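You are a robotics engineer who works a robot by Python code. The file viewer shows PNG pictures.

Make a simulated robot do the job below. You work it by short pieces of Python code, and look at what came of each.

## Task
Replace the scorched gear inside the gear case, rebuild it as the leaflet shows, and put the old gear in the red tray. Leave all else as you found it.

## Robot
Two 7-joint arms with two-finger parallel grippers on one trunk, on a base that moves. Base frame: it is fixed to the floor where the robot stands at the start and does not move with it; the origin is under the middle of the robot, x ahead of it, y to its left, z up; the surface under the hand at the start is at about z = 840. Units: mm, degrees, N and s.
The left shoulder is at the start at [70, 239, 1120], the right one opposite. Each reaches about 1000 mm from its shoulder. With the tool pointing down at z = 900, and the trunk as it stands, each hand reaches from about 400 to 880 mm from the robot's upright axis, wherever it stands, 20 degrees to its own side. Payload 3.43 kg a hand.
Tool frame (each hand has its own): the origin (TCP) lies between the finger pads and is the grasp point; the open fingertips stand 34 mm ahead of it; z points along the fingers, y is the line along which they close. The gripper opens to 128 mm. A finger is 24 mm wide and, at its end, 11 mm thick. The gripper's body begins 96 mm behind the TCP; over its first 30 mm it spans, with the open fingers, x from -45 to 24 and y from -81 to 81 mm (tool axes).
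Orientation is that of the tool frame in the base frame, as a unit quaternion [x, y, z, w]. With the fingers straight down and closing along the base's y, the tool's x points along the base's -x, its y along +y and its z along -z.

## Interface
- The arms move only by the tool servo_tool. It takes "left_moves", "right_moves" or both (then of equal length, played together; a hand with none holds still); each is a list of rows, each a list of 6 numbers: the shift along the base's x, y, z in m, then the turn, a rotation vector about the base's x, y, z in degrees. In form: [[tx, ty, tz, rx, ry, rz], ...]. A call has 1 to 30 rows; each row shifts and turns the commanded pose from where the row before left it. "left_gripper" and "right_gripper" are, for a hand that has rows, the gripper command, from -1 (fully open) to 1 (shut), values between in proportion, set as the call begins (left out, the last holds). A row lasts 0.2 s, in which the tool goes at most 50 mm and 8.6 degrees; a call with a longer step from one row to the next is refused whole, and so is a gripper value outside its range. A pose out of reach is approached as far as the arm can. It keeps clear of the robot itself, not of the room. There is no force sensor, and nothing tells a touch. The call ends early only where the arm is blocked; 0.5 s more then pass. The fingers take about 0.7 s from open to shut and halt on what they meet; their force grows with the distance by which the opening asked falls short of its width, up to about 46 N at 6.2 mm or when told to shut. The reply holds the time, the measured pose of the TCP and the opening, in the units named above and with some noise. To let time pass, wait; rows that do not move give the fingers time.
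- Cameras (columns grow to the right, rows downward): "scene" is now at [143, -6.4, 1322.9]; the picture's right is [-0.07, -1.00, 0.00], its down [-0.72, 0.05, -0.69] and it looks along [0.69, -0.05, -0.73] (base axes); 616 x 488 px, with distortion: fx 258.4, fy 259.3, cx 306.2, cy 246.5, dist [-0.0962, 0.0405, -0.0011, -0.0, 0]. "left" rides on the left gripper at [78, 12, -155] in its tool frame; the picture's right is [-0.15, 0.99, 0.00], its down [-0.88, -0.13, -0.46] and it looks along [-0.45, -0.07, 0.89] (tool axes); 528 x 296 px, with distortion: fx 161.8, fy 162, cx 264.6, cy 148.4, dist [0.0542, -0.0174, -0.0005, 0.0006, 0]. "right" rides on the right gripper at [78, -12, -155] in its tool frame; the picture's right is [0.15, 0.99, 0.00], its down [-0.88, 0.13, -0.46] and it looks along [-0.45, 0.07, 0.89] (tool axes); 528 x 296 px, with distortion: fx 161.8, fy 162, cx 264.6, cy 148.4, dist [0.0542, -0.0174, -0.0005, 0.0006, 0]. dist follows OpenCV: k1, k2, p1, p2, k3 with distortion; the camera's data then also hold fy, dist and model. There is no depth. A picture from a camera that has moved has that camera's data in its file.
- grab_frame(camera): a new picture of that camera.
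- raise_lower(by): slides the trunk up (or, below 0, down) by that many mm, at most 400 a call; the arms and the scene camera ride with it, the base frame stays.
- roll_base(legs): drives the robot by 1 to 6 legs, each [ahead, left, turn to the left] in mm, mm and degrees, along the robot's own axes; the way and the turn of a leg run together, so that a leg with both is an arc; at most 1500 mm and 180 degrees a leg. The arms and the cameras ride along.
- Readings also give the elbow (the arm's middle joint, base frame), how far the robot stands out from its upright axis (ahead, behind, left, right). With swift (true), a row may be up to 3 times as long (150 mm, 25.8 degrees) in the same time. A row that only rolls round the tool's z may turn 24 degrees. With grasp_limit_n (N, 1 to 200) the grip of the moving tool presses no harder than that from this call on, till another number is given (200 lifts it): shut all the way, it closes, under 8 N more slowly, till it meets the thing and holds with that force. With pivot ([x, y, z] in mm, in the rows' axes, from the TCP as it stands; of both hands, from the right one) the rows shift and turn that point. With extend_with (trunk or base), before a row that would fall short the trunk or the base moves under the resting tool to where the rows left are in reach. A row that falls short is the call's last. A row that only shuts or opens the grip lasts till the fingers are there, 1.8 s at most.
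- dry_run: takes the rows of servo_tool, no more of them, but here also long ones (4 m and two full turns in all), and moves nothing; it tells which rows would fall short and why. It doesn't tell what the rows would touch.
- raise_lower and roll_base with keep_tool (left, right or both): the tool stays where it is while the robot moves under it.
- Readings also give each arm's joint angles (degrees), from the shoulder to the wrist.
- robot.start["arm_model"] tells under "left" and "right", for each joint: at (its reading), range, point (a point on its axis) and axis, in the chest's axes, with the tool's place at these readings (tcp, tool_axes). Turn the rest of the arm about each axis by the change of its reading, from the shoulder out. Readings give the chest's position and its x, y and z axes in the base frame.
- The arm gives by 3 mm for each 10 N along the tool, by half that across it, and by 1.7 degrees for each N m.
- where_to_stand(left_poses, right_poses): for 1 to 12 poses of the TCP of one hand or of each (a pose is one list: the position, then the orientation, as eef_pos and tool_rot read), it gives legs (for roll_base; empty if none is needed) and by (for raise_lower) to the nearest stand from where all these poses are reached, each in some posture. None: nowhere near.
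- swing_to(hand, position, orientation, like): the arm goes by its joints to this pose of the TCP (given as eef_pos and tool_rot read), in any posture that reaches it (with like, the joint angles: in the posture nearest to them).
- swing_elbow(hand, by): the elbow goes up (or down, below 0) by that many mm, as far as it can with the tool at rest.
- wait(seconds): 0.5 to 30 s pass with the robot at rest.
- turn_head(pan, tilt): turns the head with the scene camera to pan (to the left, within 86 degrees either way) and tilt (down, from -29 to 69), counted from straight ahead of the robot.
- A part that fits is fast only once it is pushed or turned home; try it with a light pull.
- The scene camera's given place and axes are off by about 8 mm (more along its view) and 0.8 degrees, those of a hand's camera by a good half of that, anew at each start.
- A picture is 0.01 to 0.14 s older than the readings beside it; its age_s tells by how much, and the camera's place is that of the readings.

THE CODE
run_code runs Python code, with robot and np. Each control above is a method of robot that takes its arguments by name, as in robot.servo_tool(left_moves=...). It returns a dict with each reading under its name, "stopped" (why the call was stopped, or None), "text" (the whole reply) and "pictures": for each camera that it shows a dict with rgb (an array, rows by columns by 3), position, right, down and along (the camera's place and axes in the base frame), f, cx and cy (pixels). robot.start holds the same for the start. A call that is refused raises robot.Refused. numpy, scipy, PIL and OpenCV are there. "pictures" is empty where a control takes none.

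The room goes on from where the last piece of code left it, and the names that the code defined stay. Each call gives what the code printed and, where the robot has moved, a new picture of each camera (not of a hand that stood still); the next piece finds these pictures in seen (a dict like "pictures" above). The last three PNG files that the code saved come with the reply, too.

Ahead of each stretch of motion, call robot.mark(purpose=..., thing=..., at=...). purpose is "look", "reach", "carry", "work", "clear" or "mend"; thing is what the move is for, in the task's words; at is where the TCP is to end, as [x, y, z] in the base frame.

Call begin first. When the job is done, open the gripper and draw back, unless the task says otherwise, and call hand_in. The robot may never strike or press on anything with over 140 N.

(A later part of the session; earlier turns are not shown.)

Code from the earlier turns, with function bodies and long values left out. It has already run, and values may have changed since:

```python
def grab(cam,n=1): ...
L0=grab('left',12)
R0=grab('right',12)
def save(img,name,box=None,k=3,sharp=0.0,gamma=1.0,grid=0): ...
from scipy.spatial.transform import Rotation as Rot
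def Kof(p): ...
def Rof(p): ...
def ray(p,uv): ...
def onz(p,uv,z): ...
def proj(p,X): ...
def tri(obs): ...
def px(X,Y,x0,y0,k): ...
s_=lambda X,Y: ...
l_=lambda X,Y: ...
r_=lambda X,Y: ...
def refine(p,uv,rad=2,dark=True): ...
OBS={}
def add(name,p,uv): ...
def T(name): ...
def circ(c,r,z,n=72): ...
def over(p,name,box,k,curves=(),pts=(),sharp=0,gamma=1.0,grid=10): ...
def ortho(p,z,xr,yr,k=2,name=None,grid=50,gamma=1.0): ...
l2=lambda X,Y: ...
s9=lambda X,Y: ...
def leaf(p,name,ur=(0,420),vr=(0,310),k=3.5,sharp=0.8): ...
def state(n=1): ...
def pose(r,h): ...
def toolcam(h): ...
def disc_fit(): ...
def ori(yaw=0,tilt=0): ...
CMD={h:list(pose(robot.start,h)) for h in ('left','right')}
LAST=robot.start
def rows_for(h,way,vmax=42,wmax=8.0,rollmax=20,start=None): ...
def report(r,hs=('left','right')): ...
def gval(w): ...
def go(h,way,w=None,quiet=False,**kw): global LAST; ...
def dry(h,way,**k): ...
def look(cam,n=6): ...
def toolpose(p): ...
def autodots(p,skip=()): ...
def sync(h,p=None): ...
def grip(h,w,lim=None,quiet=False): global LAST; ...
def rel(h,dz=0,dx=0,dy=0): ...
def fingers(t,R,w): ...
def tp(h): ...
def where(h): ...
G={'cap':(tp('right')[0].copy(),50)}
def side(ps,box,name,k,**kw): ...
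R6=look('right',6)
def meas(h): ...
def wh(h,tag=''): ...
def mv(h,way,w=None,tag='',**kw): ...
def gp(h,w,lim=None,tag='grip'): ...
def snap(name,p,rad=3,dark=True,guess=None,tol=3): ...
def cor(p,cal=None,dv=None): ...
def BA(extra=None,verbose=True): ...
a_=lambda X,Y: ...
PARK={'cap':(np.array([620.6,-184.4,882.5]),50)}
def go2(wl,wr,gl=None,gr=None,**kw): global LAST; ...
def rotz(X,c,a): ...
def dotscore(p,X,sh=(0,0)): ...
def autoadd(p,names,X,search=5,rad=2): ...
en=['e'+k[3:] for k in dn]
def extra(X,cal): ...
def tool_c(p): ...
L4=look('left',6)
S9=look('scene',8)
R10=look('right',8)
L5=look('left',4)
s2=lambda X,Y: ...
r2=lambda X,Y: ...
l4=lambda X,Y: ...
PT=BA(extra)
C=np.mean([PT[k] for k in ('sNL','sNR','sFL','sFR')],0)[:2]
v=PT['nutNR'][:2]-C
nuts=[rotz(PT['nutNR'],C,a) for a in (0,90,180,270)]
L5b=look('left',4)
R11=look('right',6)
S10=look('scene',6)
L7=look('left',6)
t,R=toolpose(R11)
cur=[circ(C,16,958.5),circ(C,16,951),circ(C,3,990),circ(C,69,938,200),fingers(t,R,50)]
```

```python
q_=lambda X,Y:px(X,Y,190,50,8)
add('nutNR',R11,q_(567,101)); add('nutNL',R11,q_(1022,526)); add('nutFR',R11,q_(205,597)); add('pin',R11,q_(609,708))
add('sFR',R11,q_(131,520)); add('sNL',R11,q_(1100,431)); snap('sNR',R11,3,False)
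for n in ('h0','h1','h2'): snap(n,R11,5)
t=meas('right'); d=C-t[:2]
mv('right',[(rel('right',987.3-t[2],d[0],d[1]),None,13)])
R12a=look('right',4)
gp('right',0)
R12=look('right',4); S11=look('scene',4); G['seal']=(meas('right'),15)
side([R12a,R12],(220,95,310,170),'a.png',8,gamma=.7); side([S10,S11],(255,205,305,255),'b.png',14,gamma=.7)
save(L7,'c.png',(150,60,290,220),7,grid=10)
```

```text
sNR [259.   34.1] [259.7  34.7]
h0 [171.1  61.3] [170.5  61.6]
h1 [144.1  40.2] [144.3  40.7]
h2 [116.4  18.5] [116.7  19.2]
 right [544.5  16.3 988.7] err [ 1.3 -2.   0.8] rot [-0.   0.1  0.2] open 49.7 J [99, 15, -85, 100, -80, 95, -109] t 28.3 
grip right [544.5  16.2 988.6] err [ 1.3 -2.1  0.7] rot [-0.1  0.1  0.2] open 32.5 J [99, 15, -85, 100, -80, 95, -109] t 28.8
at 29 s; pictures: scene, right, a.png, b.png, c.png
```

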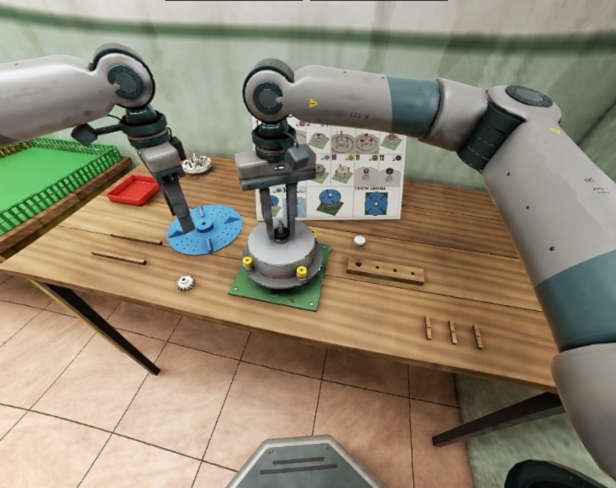

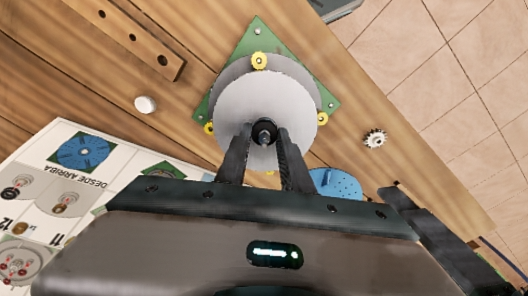

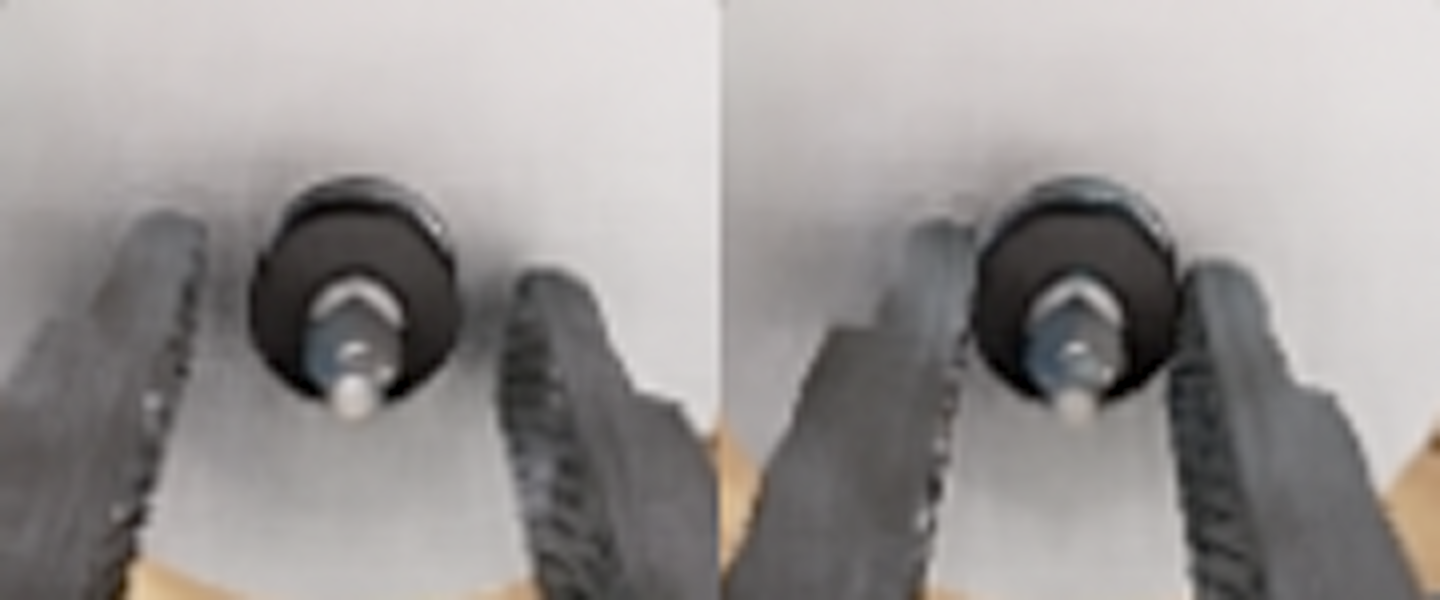

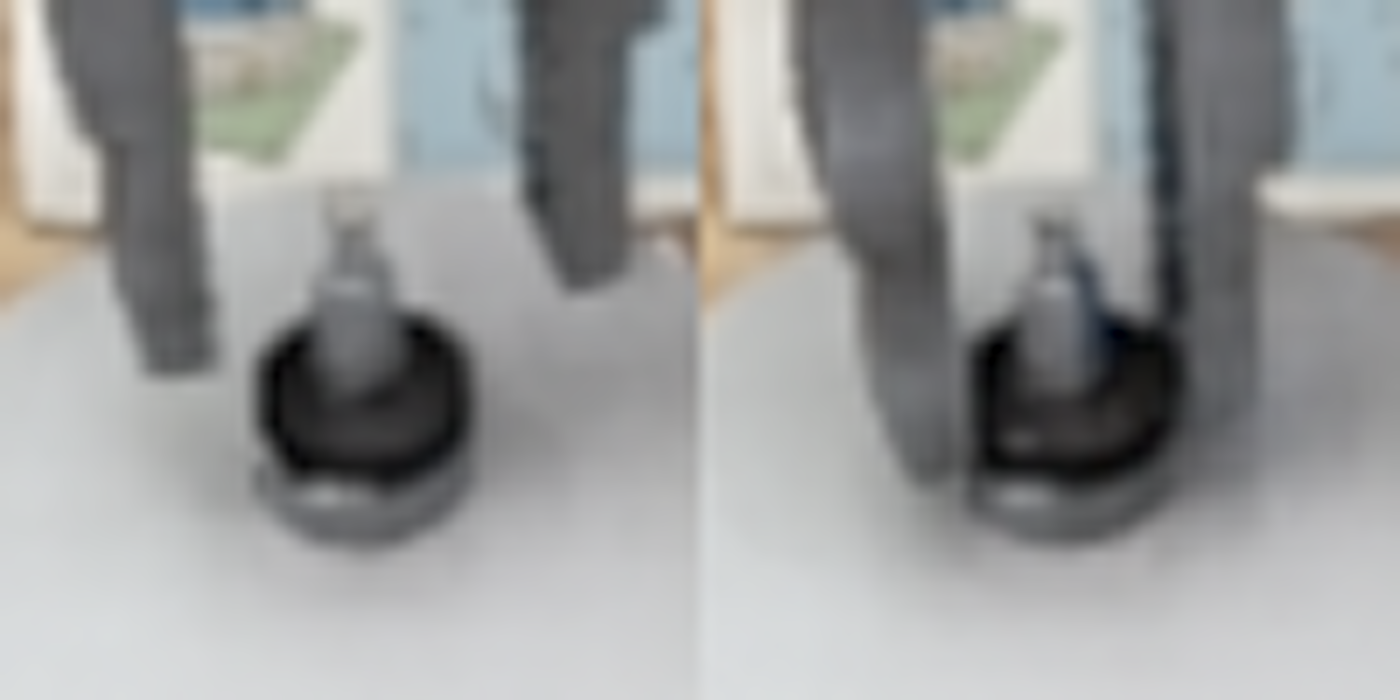

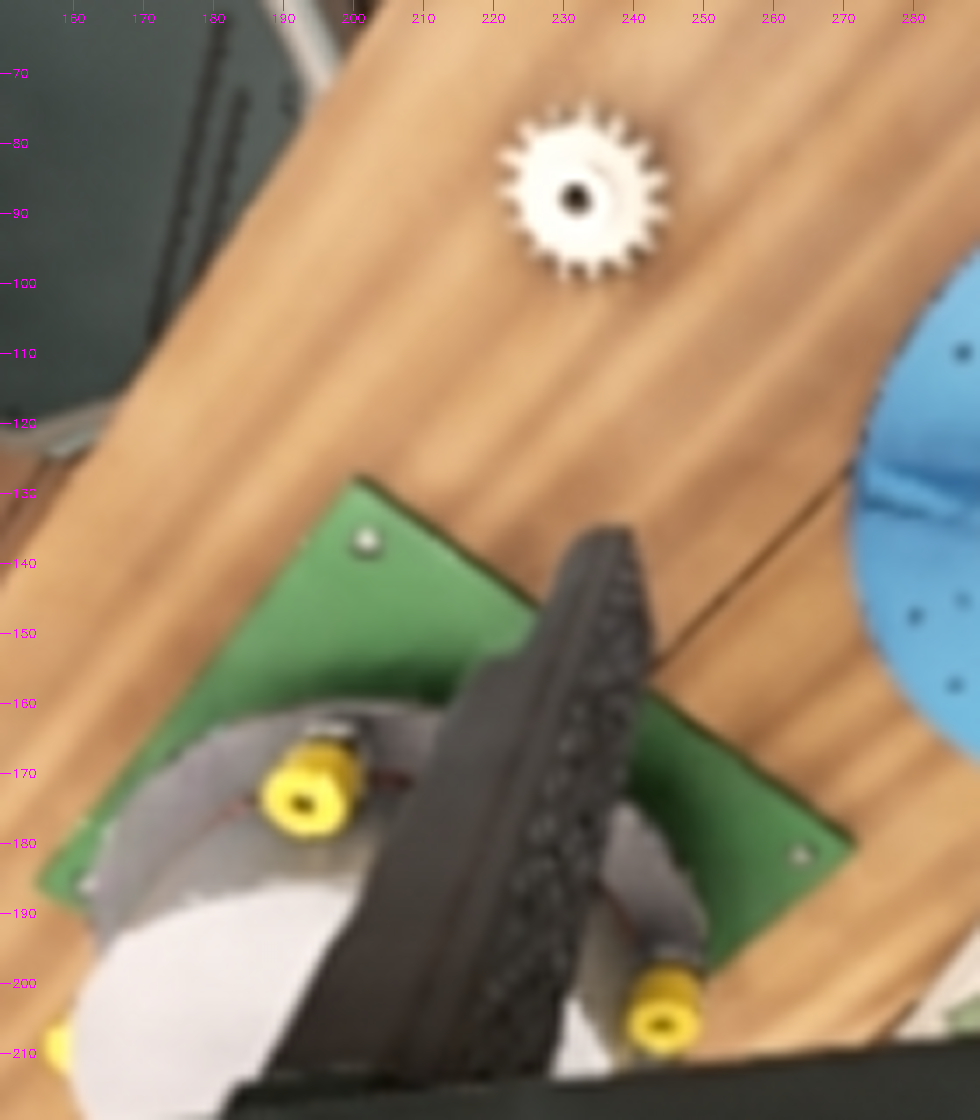

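```python
k_=lambda X,Y:px(X,Y,150,60,7)
add('sNL',L7,k_(366,540)); add('sFL',L7,k_(802,854)); add('gear',L7,k_(575,198)); add('nutNL',L7,k_(303,803)); add('nutFL',L7,k_(660,1024)); add('nutFL',L4,px(388,930,0,10,6))
robot.mark(purpose='work',thing='black seal on the shaft',at=[C[0],C[1],998])
mv('right',[(rel('right',9),None,3)])
R13=look('right',4); S12=look('scene',4)
side([R12,R13],(220,95,310,170),'a.png',8,gamma=.7); side([S11,S12],(255,205,305,255),'b.png',14,gamma=.7)
```

```text
right [544.3  16.3 997.3] err [ 1.1 -1.9  0.4] rot [-0.1  0.1  0.2] open 32.5 J [100, 15, -85, 100, -80, 96, -109] t 29.8
at 30 s; pictures: scene, right, a.png, b.png
```

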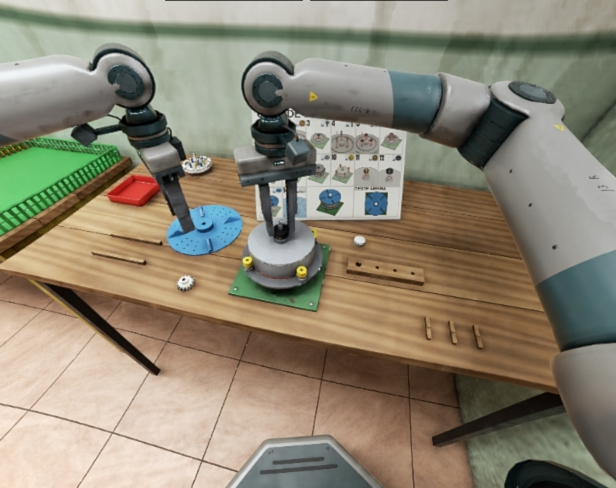

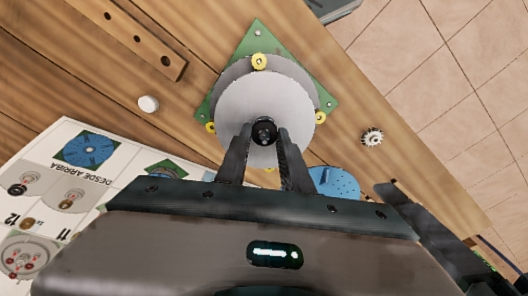

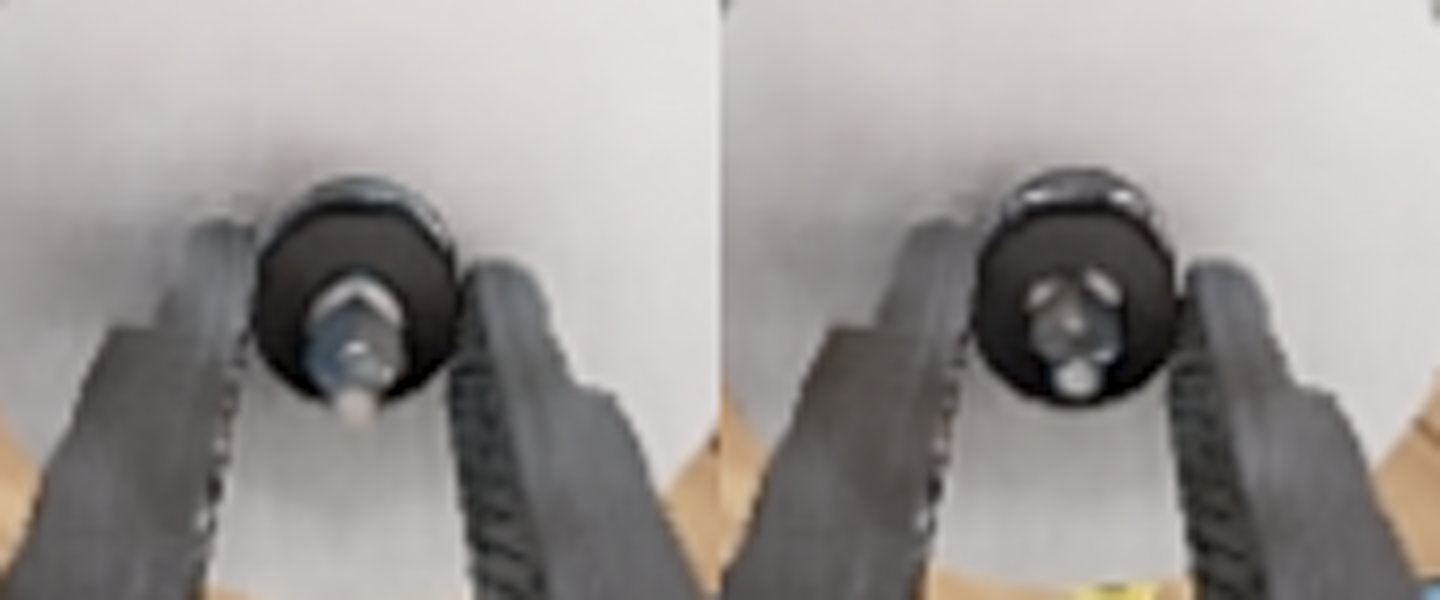

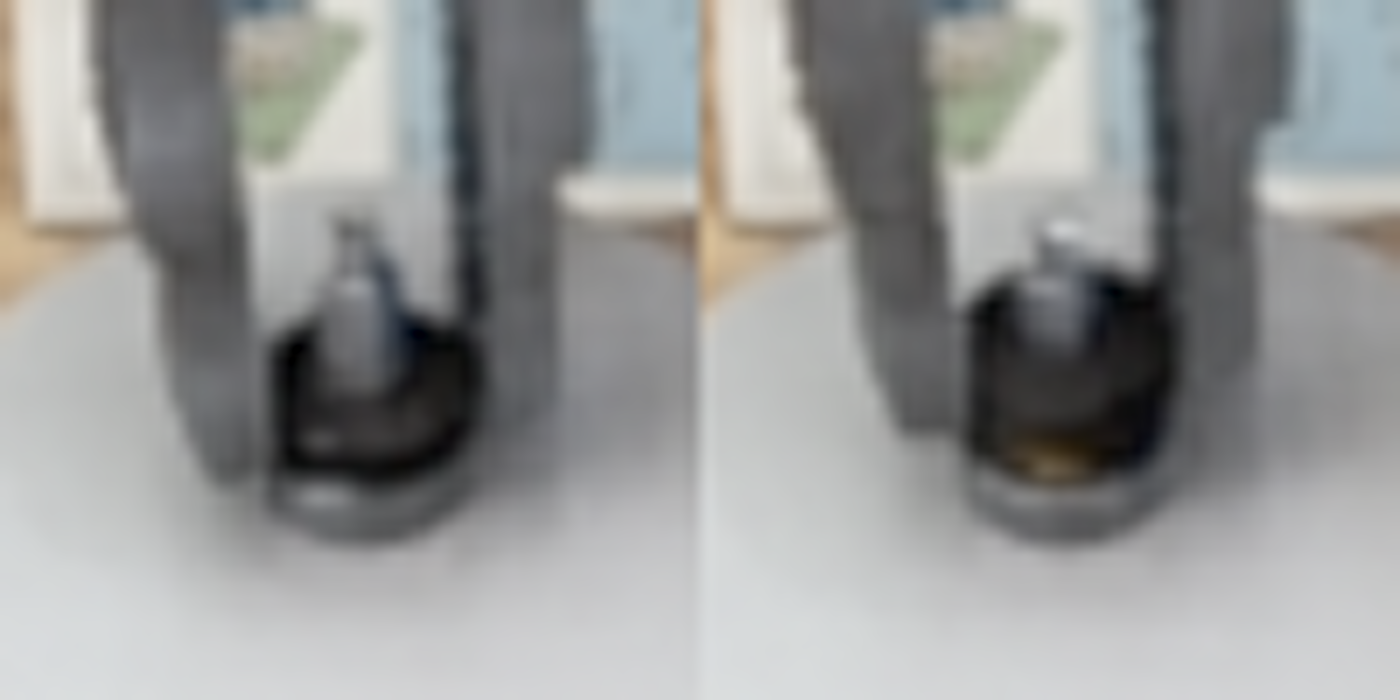

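```python
PT=BA(extra)
for n in PT:
    if n[0] in 'snpg': print(n,PT[n],np.abs(np.array(T(n)[1])).max())
NUT={k:PT['nut'+k] for k in ('NR','FR','FL','NL')}
Cn=np.mean([v for v in NUT.values()],0); print(Cn,[ (np.linalg.norm(v[:2]-Cn[:2]).round(1),np.degrees(np.arctan2(*(v[:2]-Cn[:2])[::-1])).round(1)) for v in NUT.values()])
def hold(h,n): return [(CMD[h][0].copy(),None)]*n
def nutxy(k,out=2.0):
    v=NUT[k][:2]-Cn[:2]; return NUT[k][:2]+v/np.linalg.norm(v)*out
x=nutxy('NL'); print(x)
robot.mark(purpose='carry',thing='black seal',at=[600,-255,878])
go2(hold('left',6)+[((x[0],x[1],992),ori(-61.4),30),((x[0],x[1],968),None,12)],
    [(rel('right',44),None,15),((570,-120,1030),None),((597,-240,975),None),((600,-255,920),None),((600,-255,886),None,17),((600,-255,877),None,4.5)],gl=36)
L8=look('left',6); R14=look('right',4); S13=look('scene',6)
t,R=toolpose(L8)
over(L8,'a.png',(200,70,330,190),9,[circ(NUT['NL'],10,919),circ(NUT['NL'],10,903),circ(C,69,938,200),fingers(t,R,36)],[PT[k] for k in ('sNR','sNL','nutNL')],gamma=.9)
side([R13,R14],(220,95,310,170),'b.png',8,gamma=.7)
```

```text
rms 0.4991080245168536 {'scene': array([-0.02,  1.45,  3.38,  0.92,  0.33, -0.79]), 'left': array([-3.2 , -5.4 ,  3.17, -0.11,  0.17,  0.1 ]), 'right': array([-0.06,  1.77, -3.71, -0.21,  0.41, -0.22])}
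sNL [484.24 122.21 846.88] 0.2
sNR [437.13 -42.54 846.86] 0.6
gear [505.99 239.81 860.13] 0.3
nutNR [471.84 -23.49 918.87] 0.6
pcNR [421.5  -52.21 846.18] 0.3
pcNRb [420.93 -52.28 840.61] 0.2
sFR [602.33 -89.73 846.27] 0.3
sFL [649.59  72.98 843.6 ] 0.3
nutFR [582.54 -56.24 919.24] 0.2
nutNL [503.26  87.41 919.82] 0.3
pin [543.48  15.5  989.89] 0.2
nutFL [615.09  51.12 915.18] 0.2
[543.18  14.7  918.28] [(np.float64(80.9), np.float64(-151.8)), (np.float64(81.1), np.float64(-61.0)), (np.float64(80.6), np.float64(26.9)), (np.float64(83.0), np.float64(118.8))]
[502.3   89.17]
 left [501.1  89.4 970.2] err [-1.2  0.2  2.2] rot [-0.  -0.3 -0. ] open 36.3 J [98, 30, -86, 118, 100, -94, 27] t 34.2 
 right [ 600.6 -254.6  877.4] err [0.6 0.4 0.4] rot [-0.   0.2  0.1] open 32.5 J [88, 46, -87, 104, -92, 91, -137] t 34.2
at 34 s; pictures: scene, right, left, a.png, b.png
```

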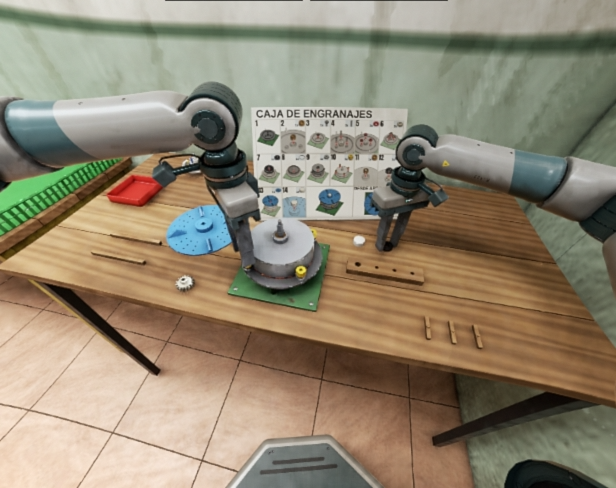

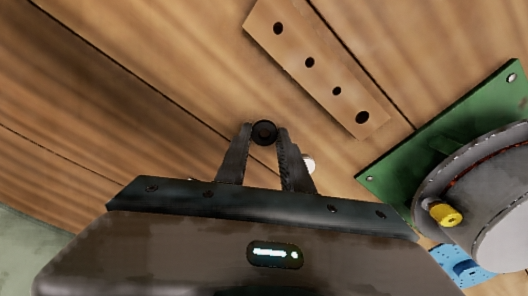

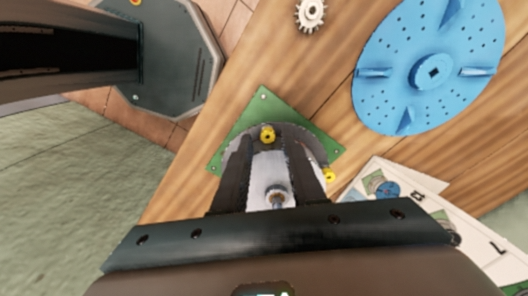

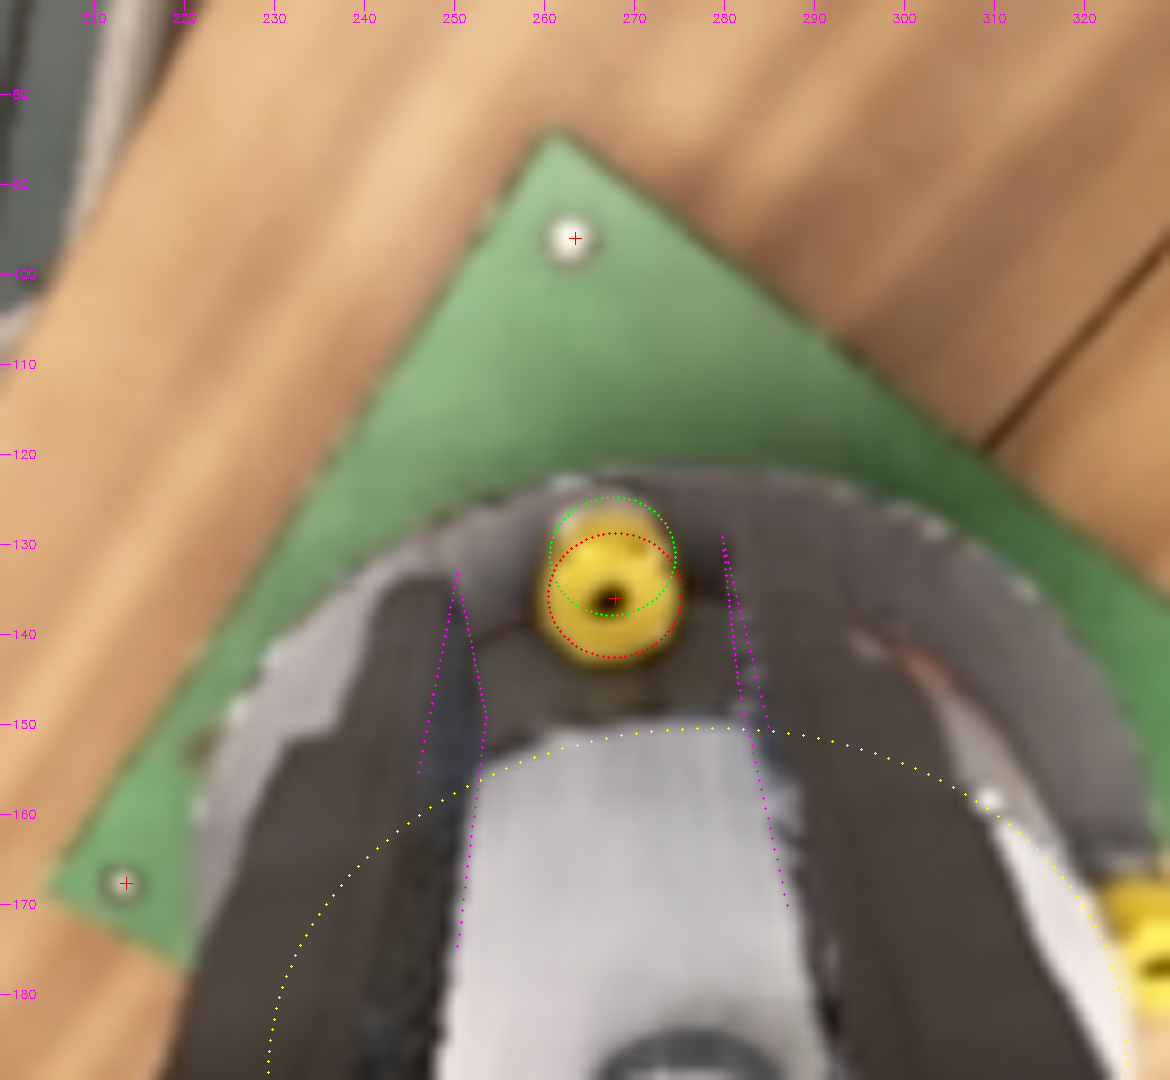

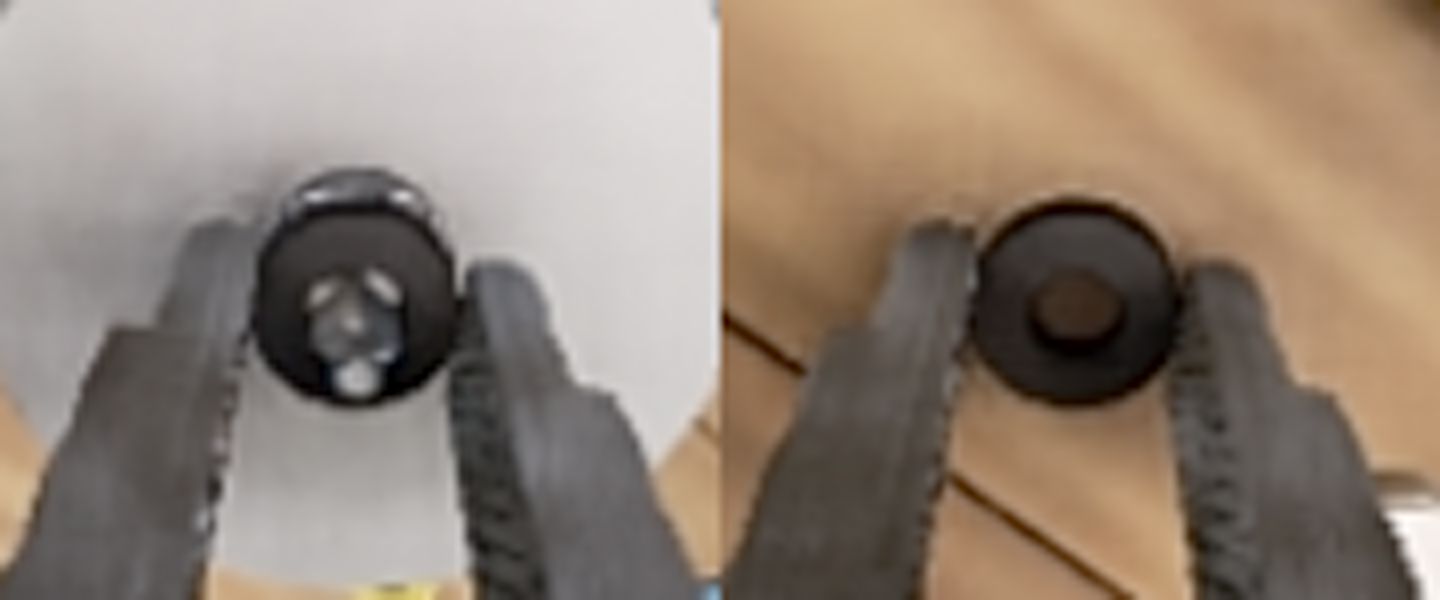

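```python
def in_tool(p,uv,z):
    t,R=tool_c(p); X=onz(cor(p),uv,z); return R.T@(X-t),X,t,R
def shift_to(p,uv,z,xt=0,yt=0):
    """world shift that puts the seen point at tool (xt,yt)"""
    q,X,t,R=in_tool(p,uv,z); d=R@np.array([q[0]-xt,q[1]-yt,0]); print('in tool',q,'shift',d[:2]); return d[:2]
PARK['seal']=(meas('right'),15)
d=shift_to(L8,(267.3,136.4),919.3,-2,0); t=meas('left')
robot.mark(purpose='clear',thing='black seal',at=[560,-200,985])
gp('right',46); R14b=look('right',4)
robot.mark(purpose='reach',thing='near-left yellow nut',at=[t[0]+d[0],t[1]+d[1],941])
go2([(rel('left',941-t[2],d[0],d[1]),None,8)],[((600,-255,915),None,19),((560,-205,985),ori(28.6))],gr=None)
L9a=look('left',4)
gp('left',0); L9=look('left',6); S14=look('scene',4); G['NL']=(meas('left'),-61.4)
side([L9a,L9],(225,105,310,180),'a.png',9); side([R14,R14b],(220,95,310,170),'b.png',8,gamma=.7)
```

```text
in tool [-3.42  1.18 51.45] shift [ 1.71 -0.69]
grip right [ 600.2 -254.7  877.9] err [0.2 0.3 0.9] rot [-0.   0.1  0.1] open 45.7 J [88, 46, -87, 104, -92, 91, -137] t 34.8 
 left [502.5  89.1 941. ] err [-1.5  0.6  2.1] rot [-0.  -0.3 -0. ] open 36.3 J [96, 30, -88, 118, 97, -92, 27] t 36.4 
 right [ 562.  -206.9  984.2] err [ 2.  -1.9 -0.8] rot [ 0.2  0.1 -0.1] open 45.7 J [98, 42, -84, 110, -81, 98, -140] t 36.4 
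grip left [502.6  88.9 941.1] err [-1.4  0.4  2.3] rot [ 0.  -0.2 -0. ] open 18.2 J [96, 30, -88, 118, 97, -92, 27] t 36.9
at 37 s; pictures: scene, right, left, a.png, b.png
```

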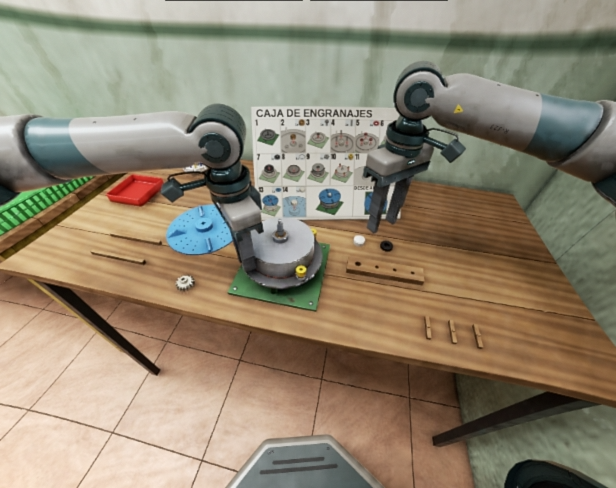

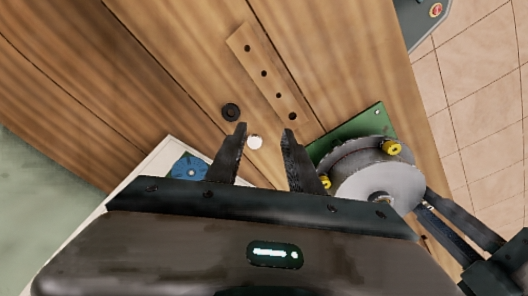

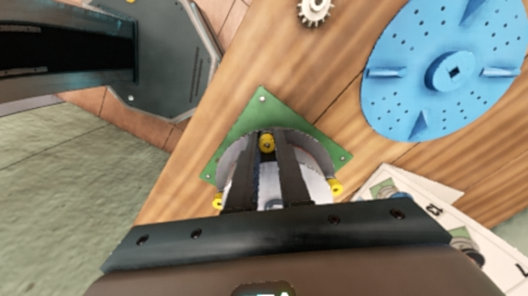

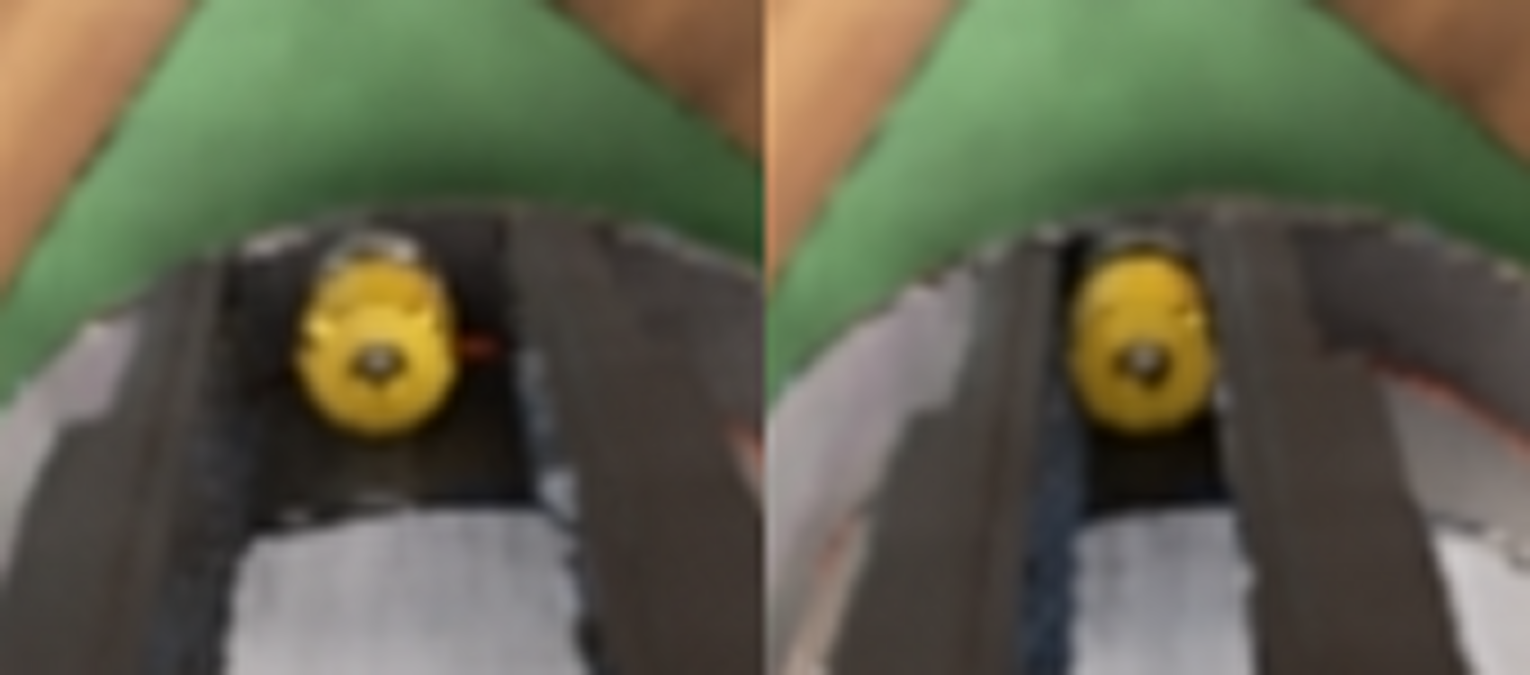

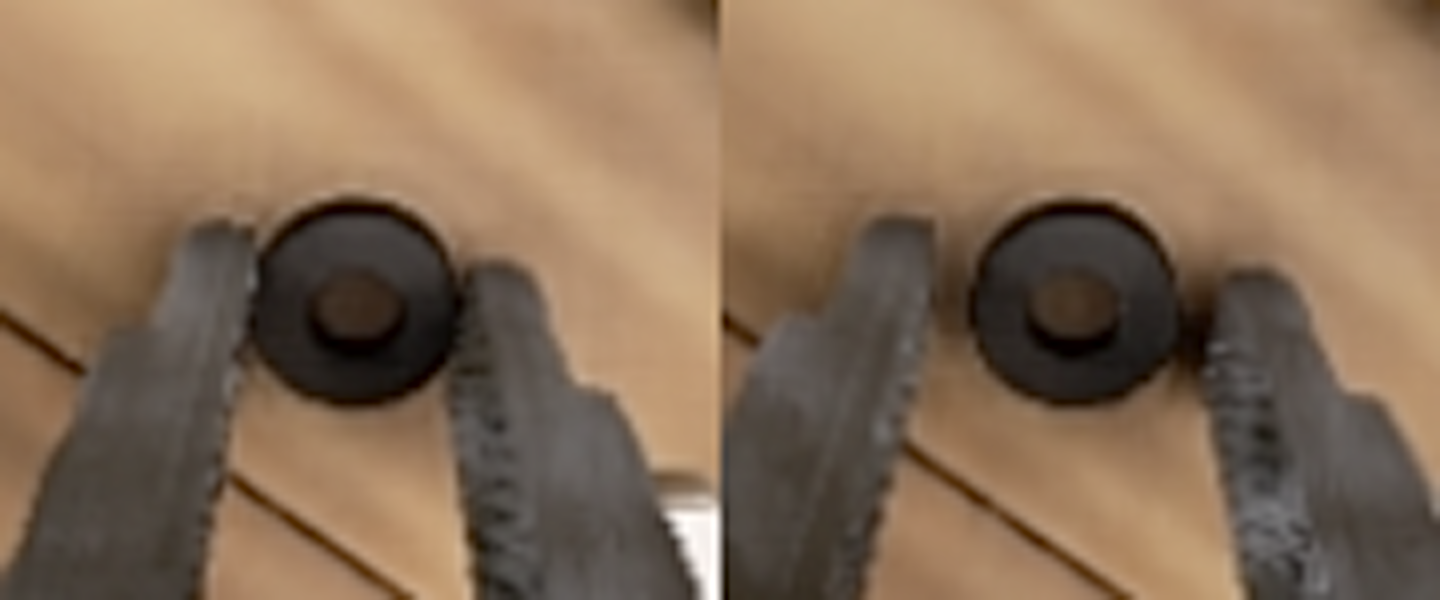

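```python
robot.mark(purpose='work',thing='near-left yellow nut',at=[502.6,88.9,950])
mv('left',[(rel('left',8),None,2.7)])
L10=look('left',4); S15=look('scene',4); R15=look('right',4)
side([L9,L10],(225,105,310,180),'a.png',9); side([S14,S15],(225,230,285,285),'b.png',12,gamma=.7)
```

```text
left [502.6  88.9 941.1] err [-1.4  0.4 -5.7] rot [ 0.  -0.2 -0. ] open 18.2 J [96, 30, -88, 118, 97, -92, 27] t 37.7
at 38 s; pictures: scene, a.png, b.png
```

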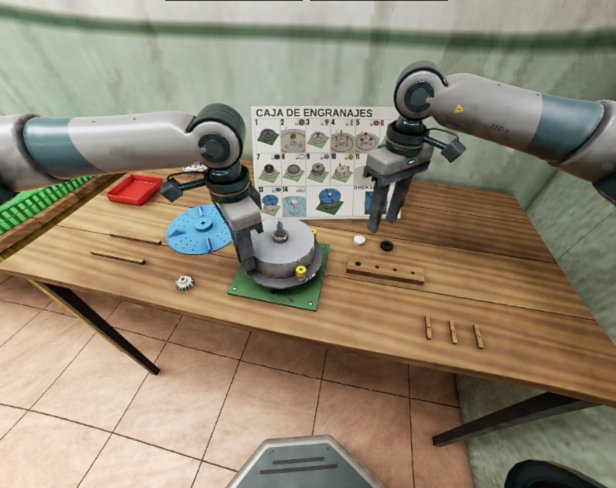

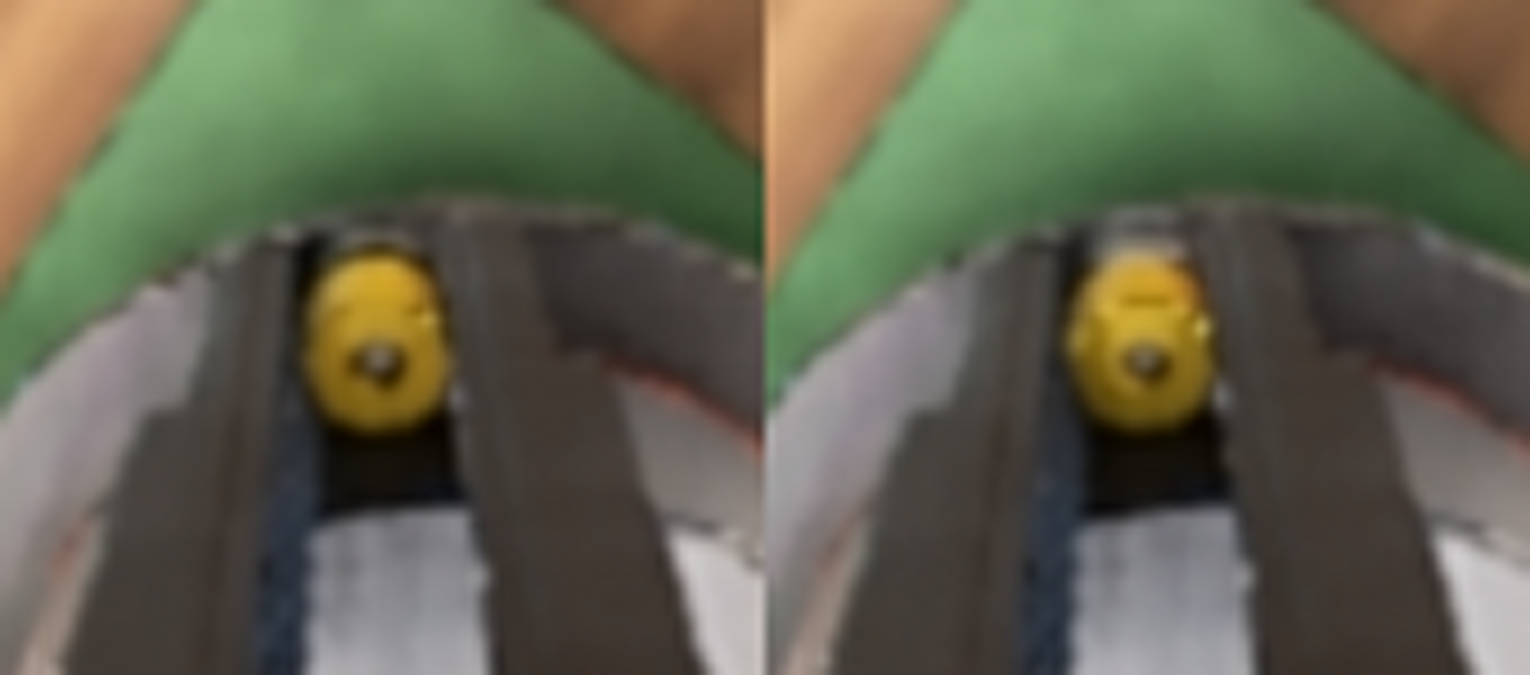

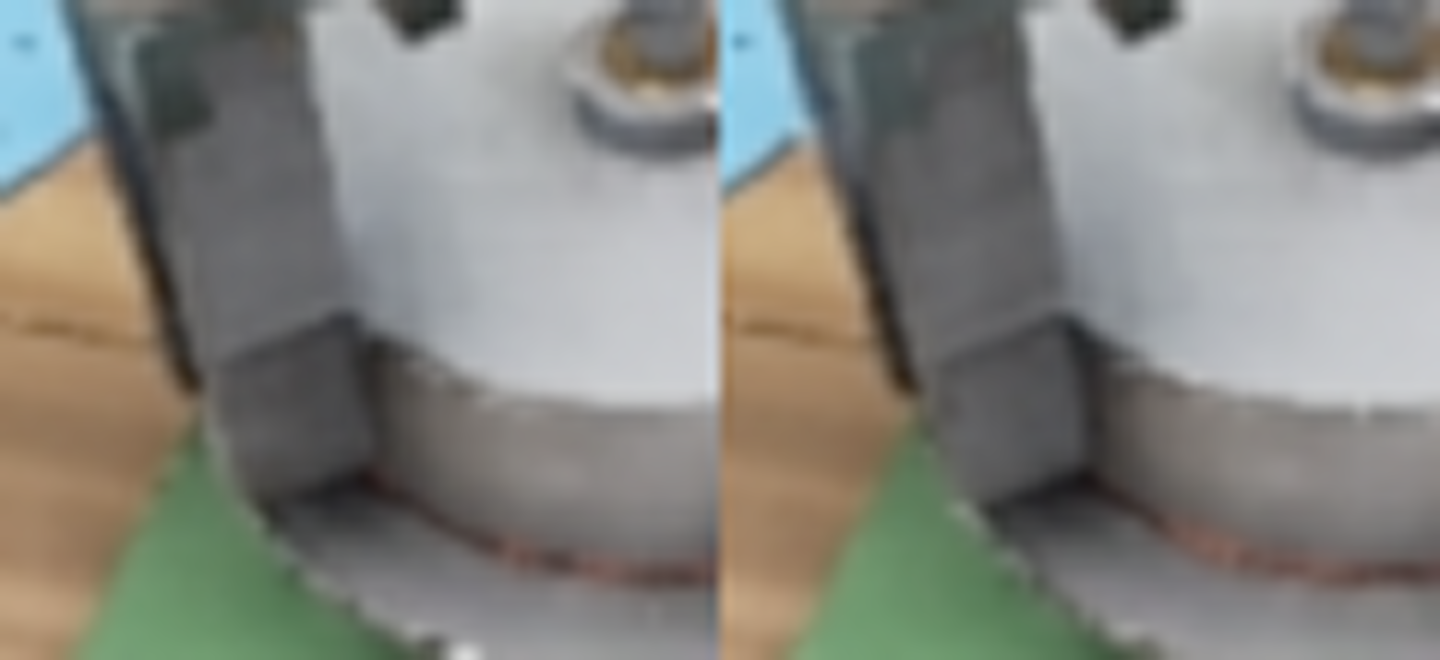

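```python
mv('left',[(rel('left',4.5),None,1.5)])
L11=look('left',4); S16=look('scene',4)
side([L10,L11],(225,105,310,180),'a.png',9); side([S15,S16],(225,230,285,285),'b.png',12,gamma=.7)
```

```text
left [502.7  88.5 940.8] err [ -1.3   0.1 -10.6] rot [-0.1  0.1 -0.1] open 18.2 J [96, 30, -88, 118, 97, -92, 27] t 38.5
at 39 s; pictures: scene, a.png, b.png
```

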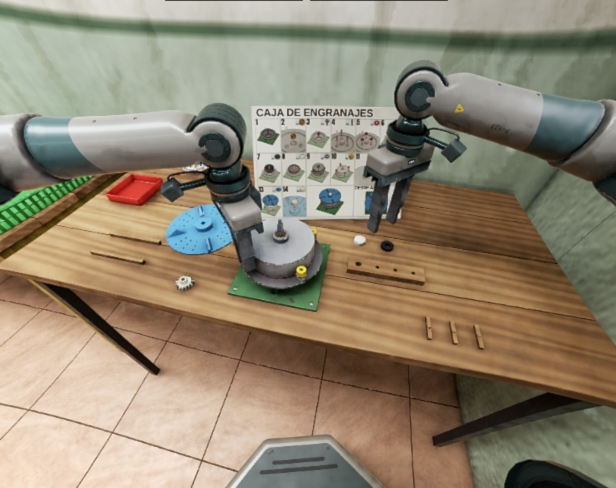

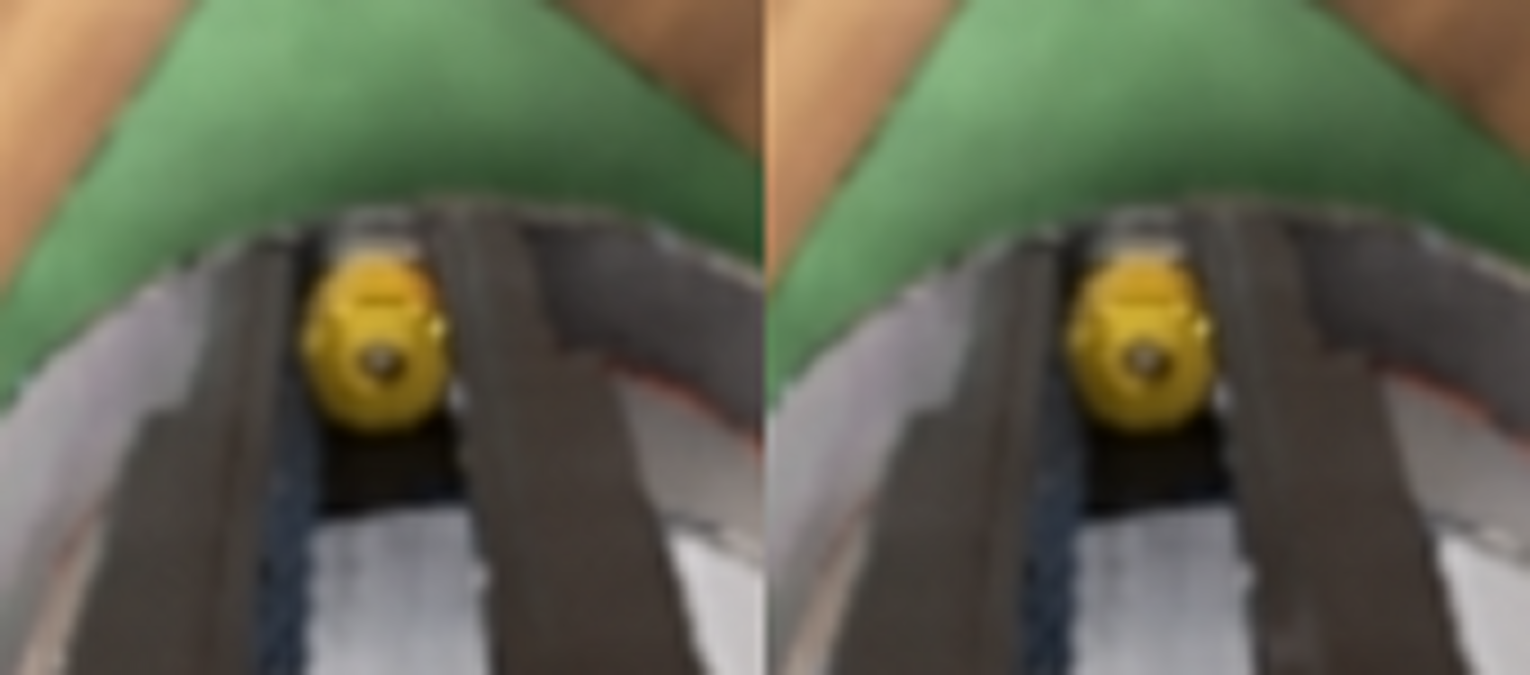

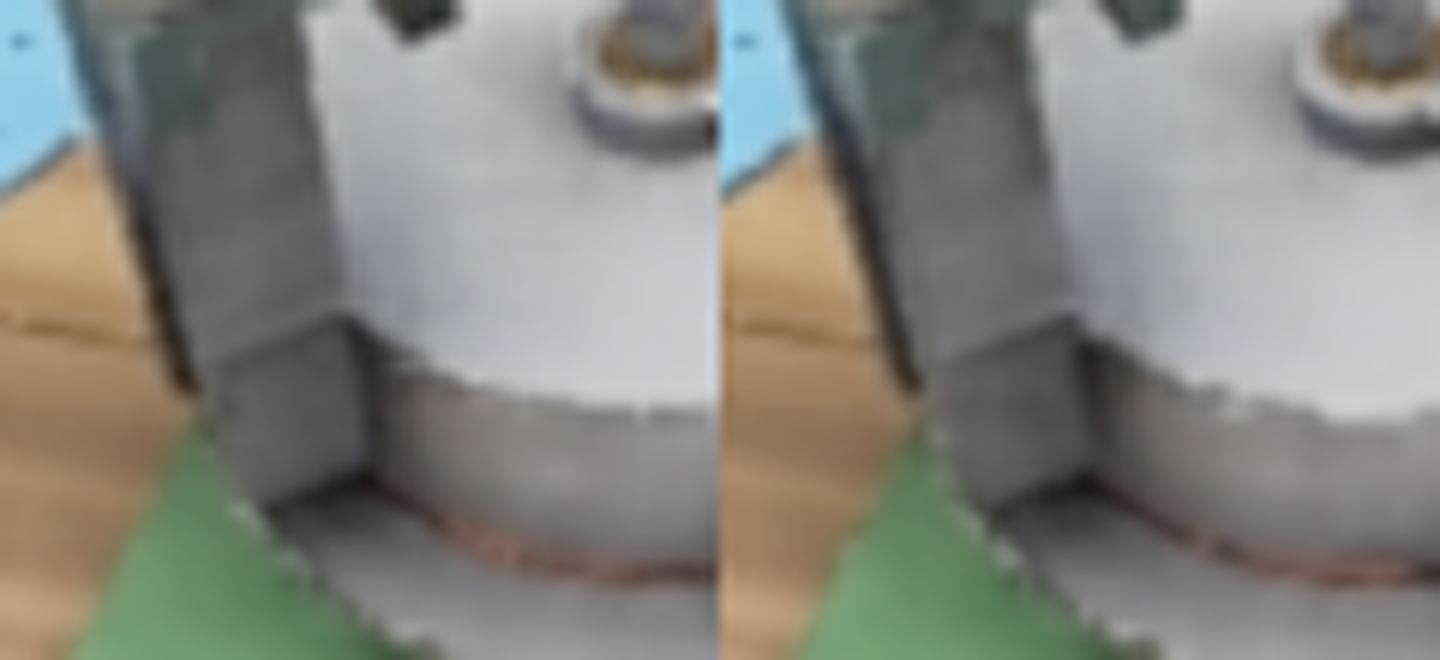

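```python
def turn_about(h,c,a,dz=0):
    p,R=CMD[h]; return (rotz(p,c,a)+[0,0,dz],Rot.from_euler('z',a,degrees=True).as_matrix()@R)
t,R=tp('left'); cN=CMD['left'][0][:2]+(R@np.array([-2,0,0]))[:2]
mv('left',[(rel('left',-8),None,4),(rotz(rel('left',-8),cN,10),ori(-51.4))],wmax=3.5)
print(LAST['text'])
L12=look('left',6); S17=look('scene',4)
side([L11,L12],(245,122,290,165),'a.png',17); side([S16,S17],(225,230,285,285),'b.png',12,gamma=.7)
```

```text
left [502.4  88.5 941.1] err [-1.3  0.2 -2.2] rot [-0.1 -0.3 -1. ] open 18.3 J [96, 30, -88, 118, 97, -92, 36] t 40.0 
time: 40.0
left_eef_pos: [502.3, 89.4, 940.6]
left_tool_rot: [0.441, 0.897, 0.0, 0.003]
left_opening: 18.3
left_joint angles: [96.4, 30.0, -88.0, 118.5, 96.8, -91.8, 36.3]
left_elbow: [457.5, 426.3, 1162.1]
right_eef_pos: [562.2, -208.0, 982.6]
right_tool_rot: [-0.246, 0.969, 0.002, -0.001]
right_opening: 45.7
right_joint angles: [97.5, 42.4, -83.8, 110.0, -81.0, 98.4, -140.0]
right_elbow: [402.9, -505.1, 1166.6]
left joints allow a turn about the tool's z of: [210.0, -140.0]
trunk travel left (down, up): [-600.0, 340.0]
robot x, y, heading: [1.4, -0.7, -0.0]
stands out: [614.0, 299.0, 491.0, 577.0]
chest position: [6.2, -0.2, 1119.0]
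chest axes: [[1.0, -0.0001, -0.0053], [0.0001, 1.0, 0.0005], [0.0053, -0.0005, 1.0]]
head pan, tilt: [-4.2, 46.3]
at 40 s; pictures: scene, left, a.png, b.png
```

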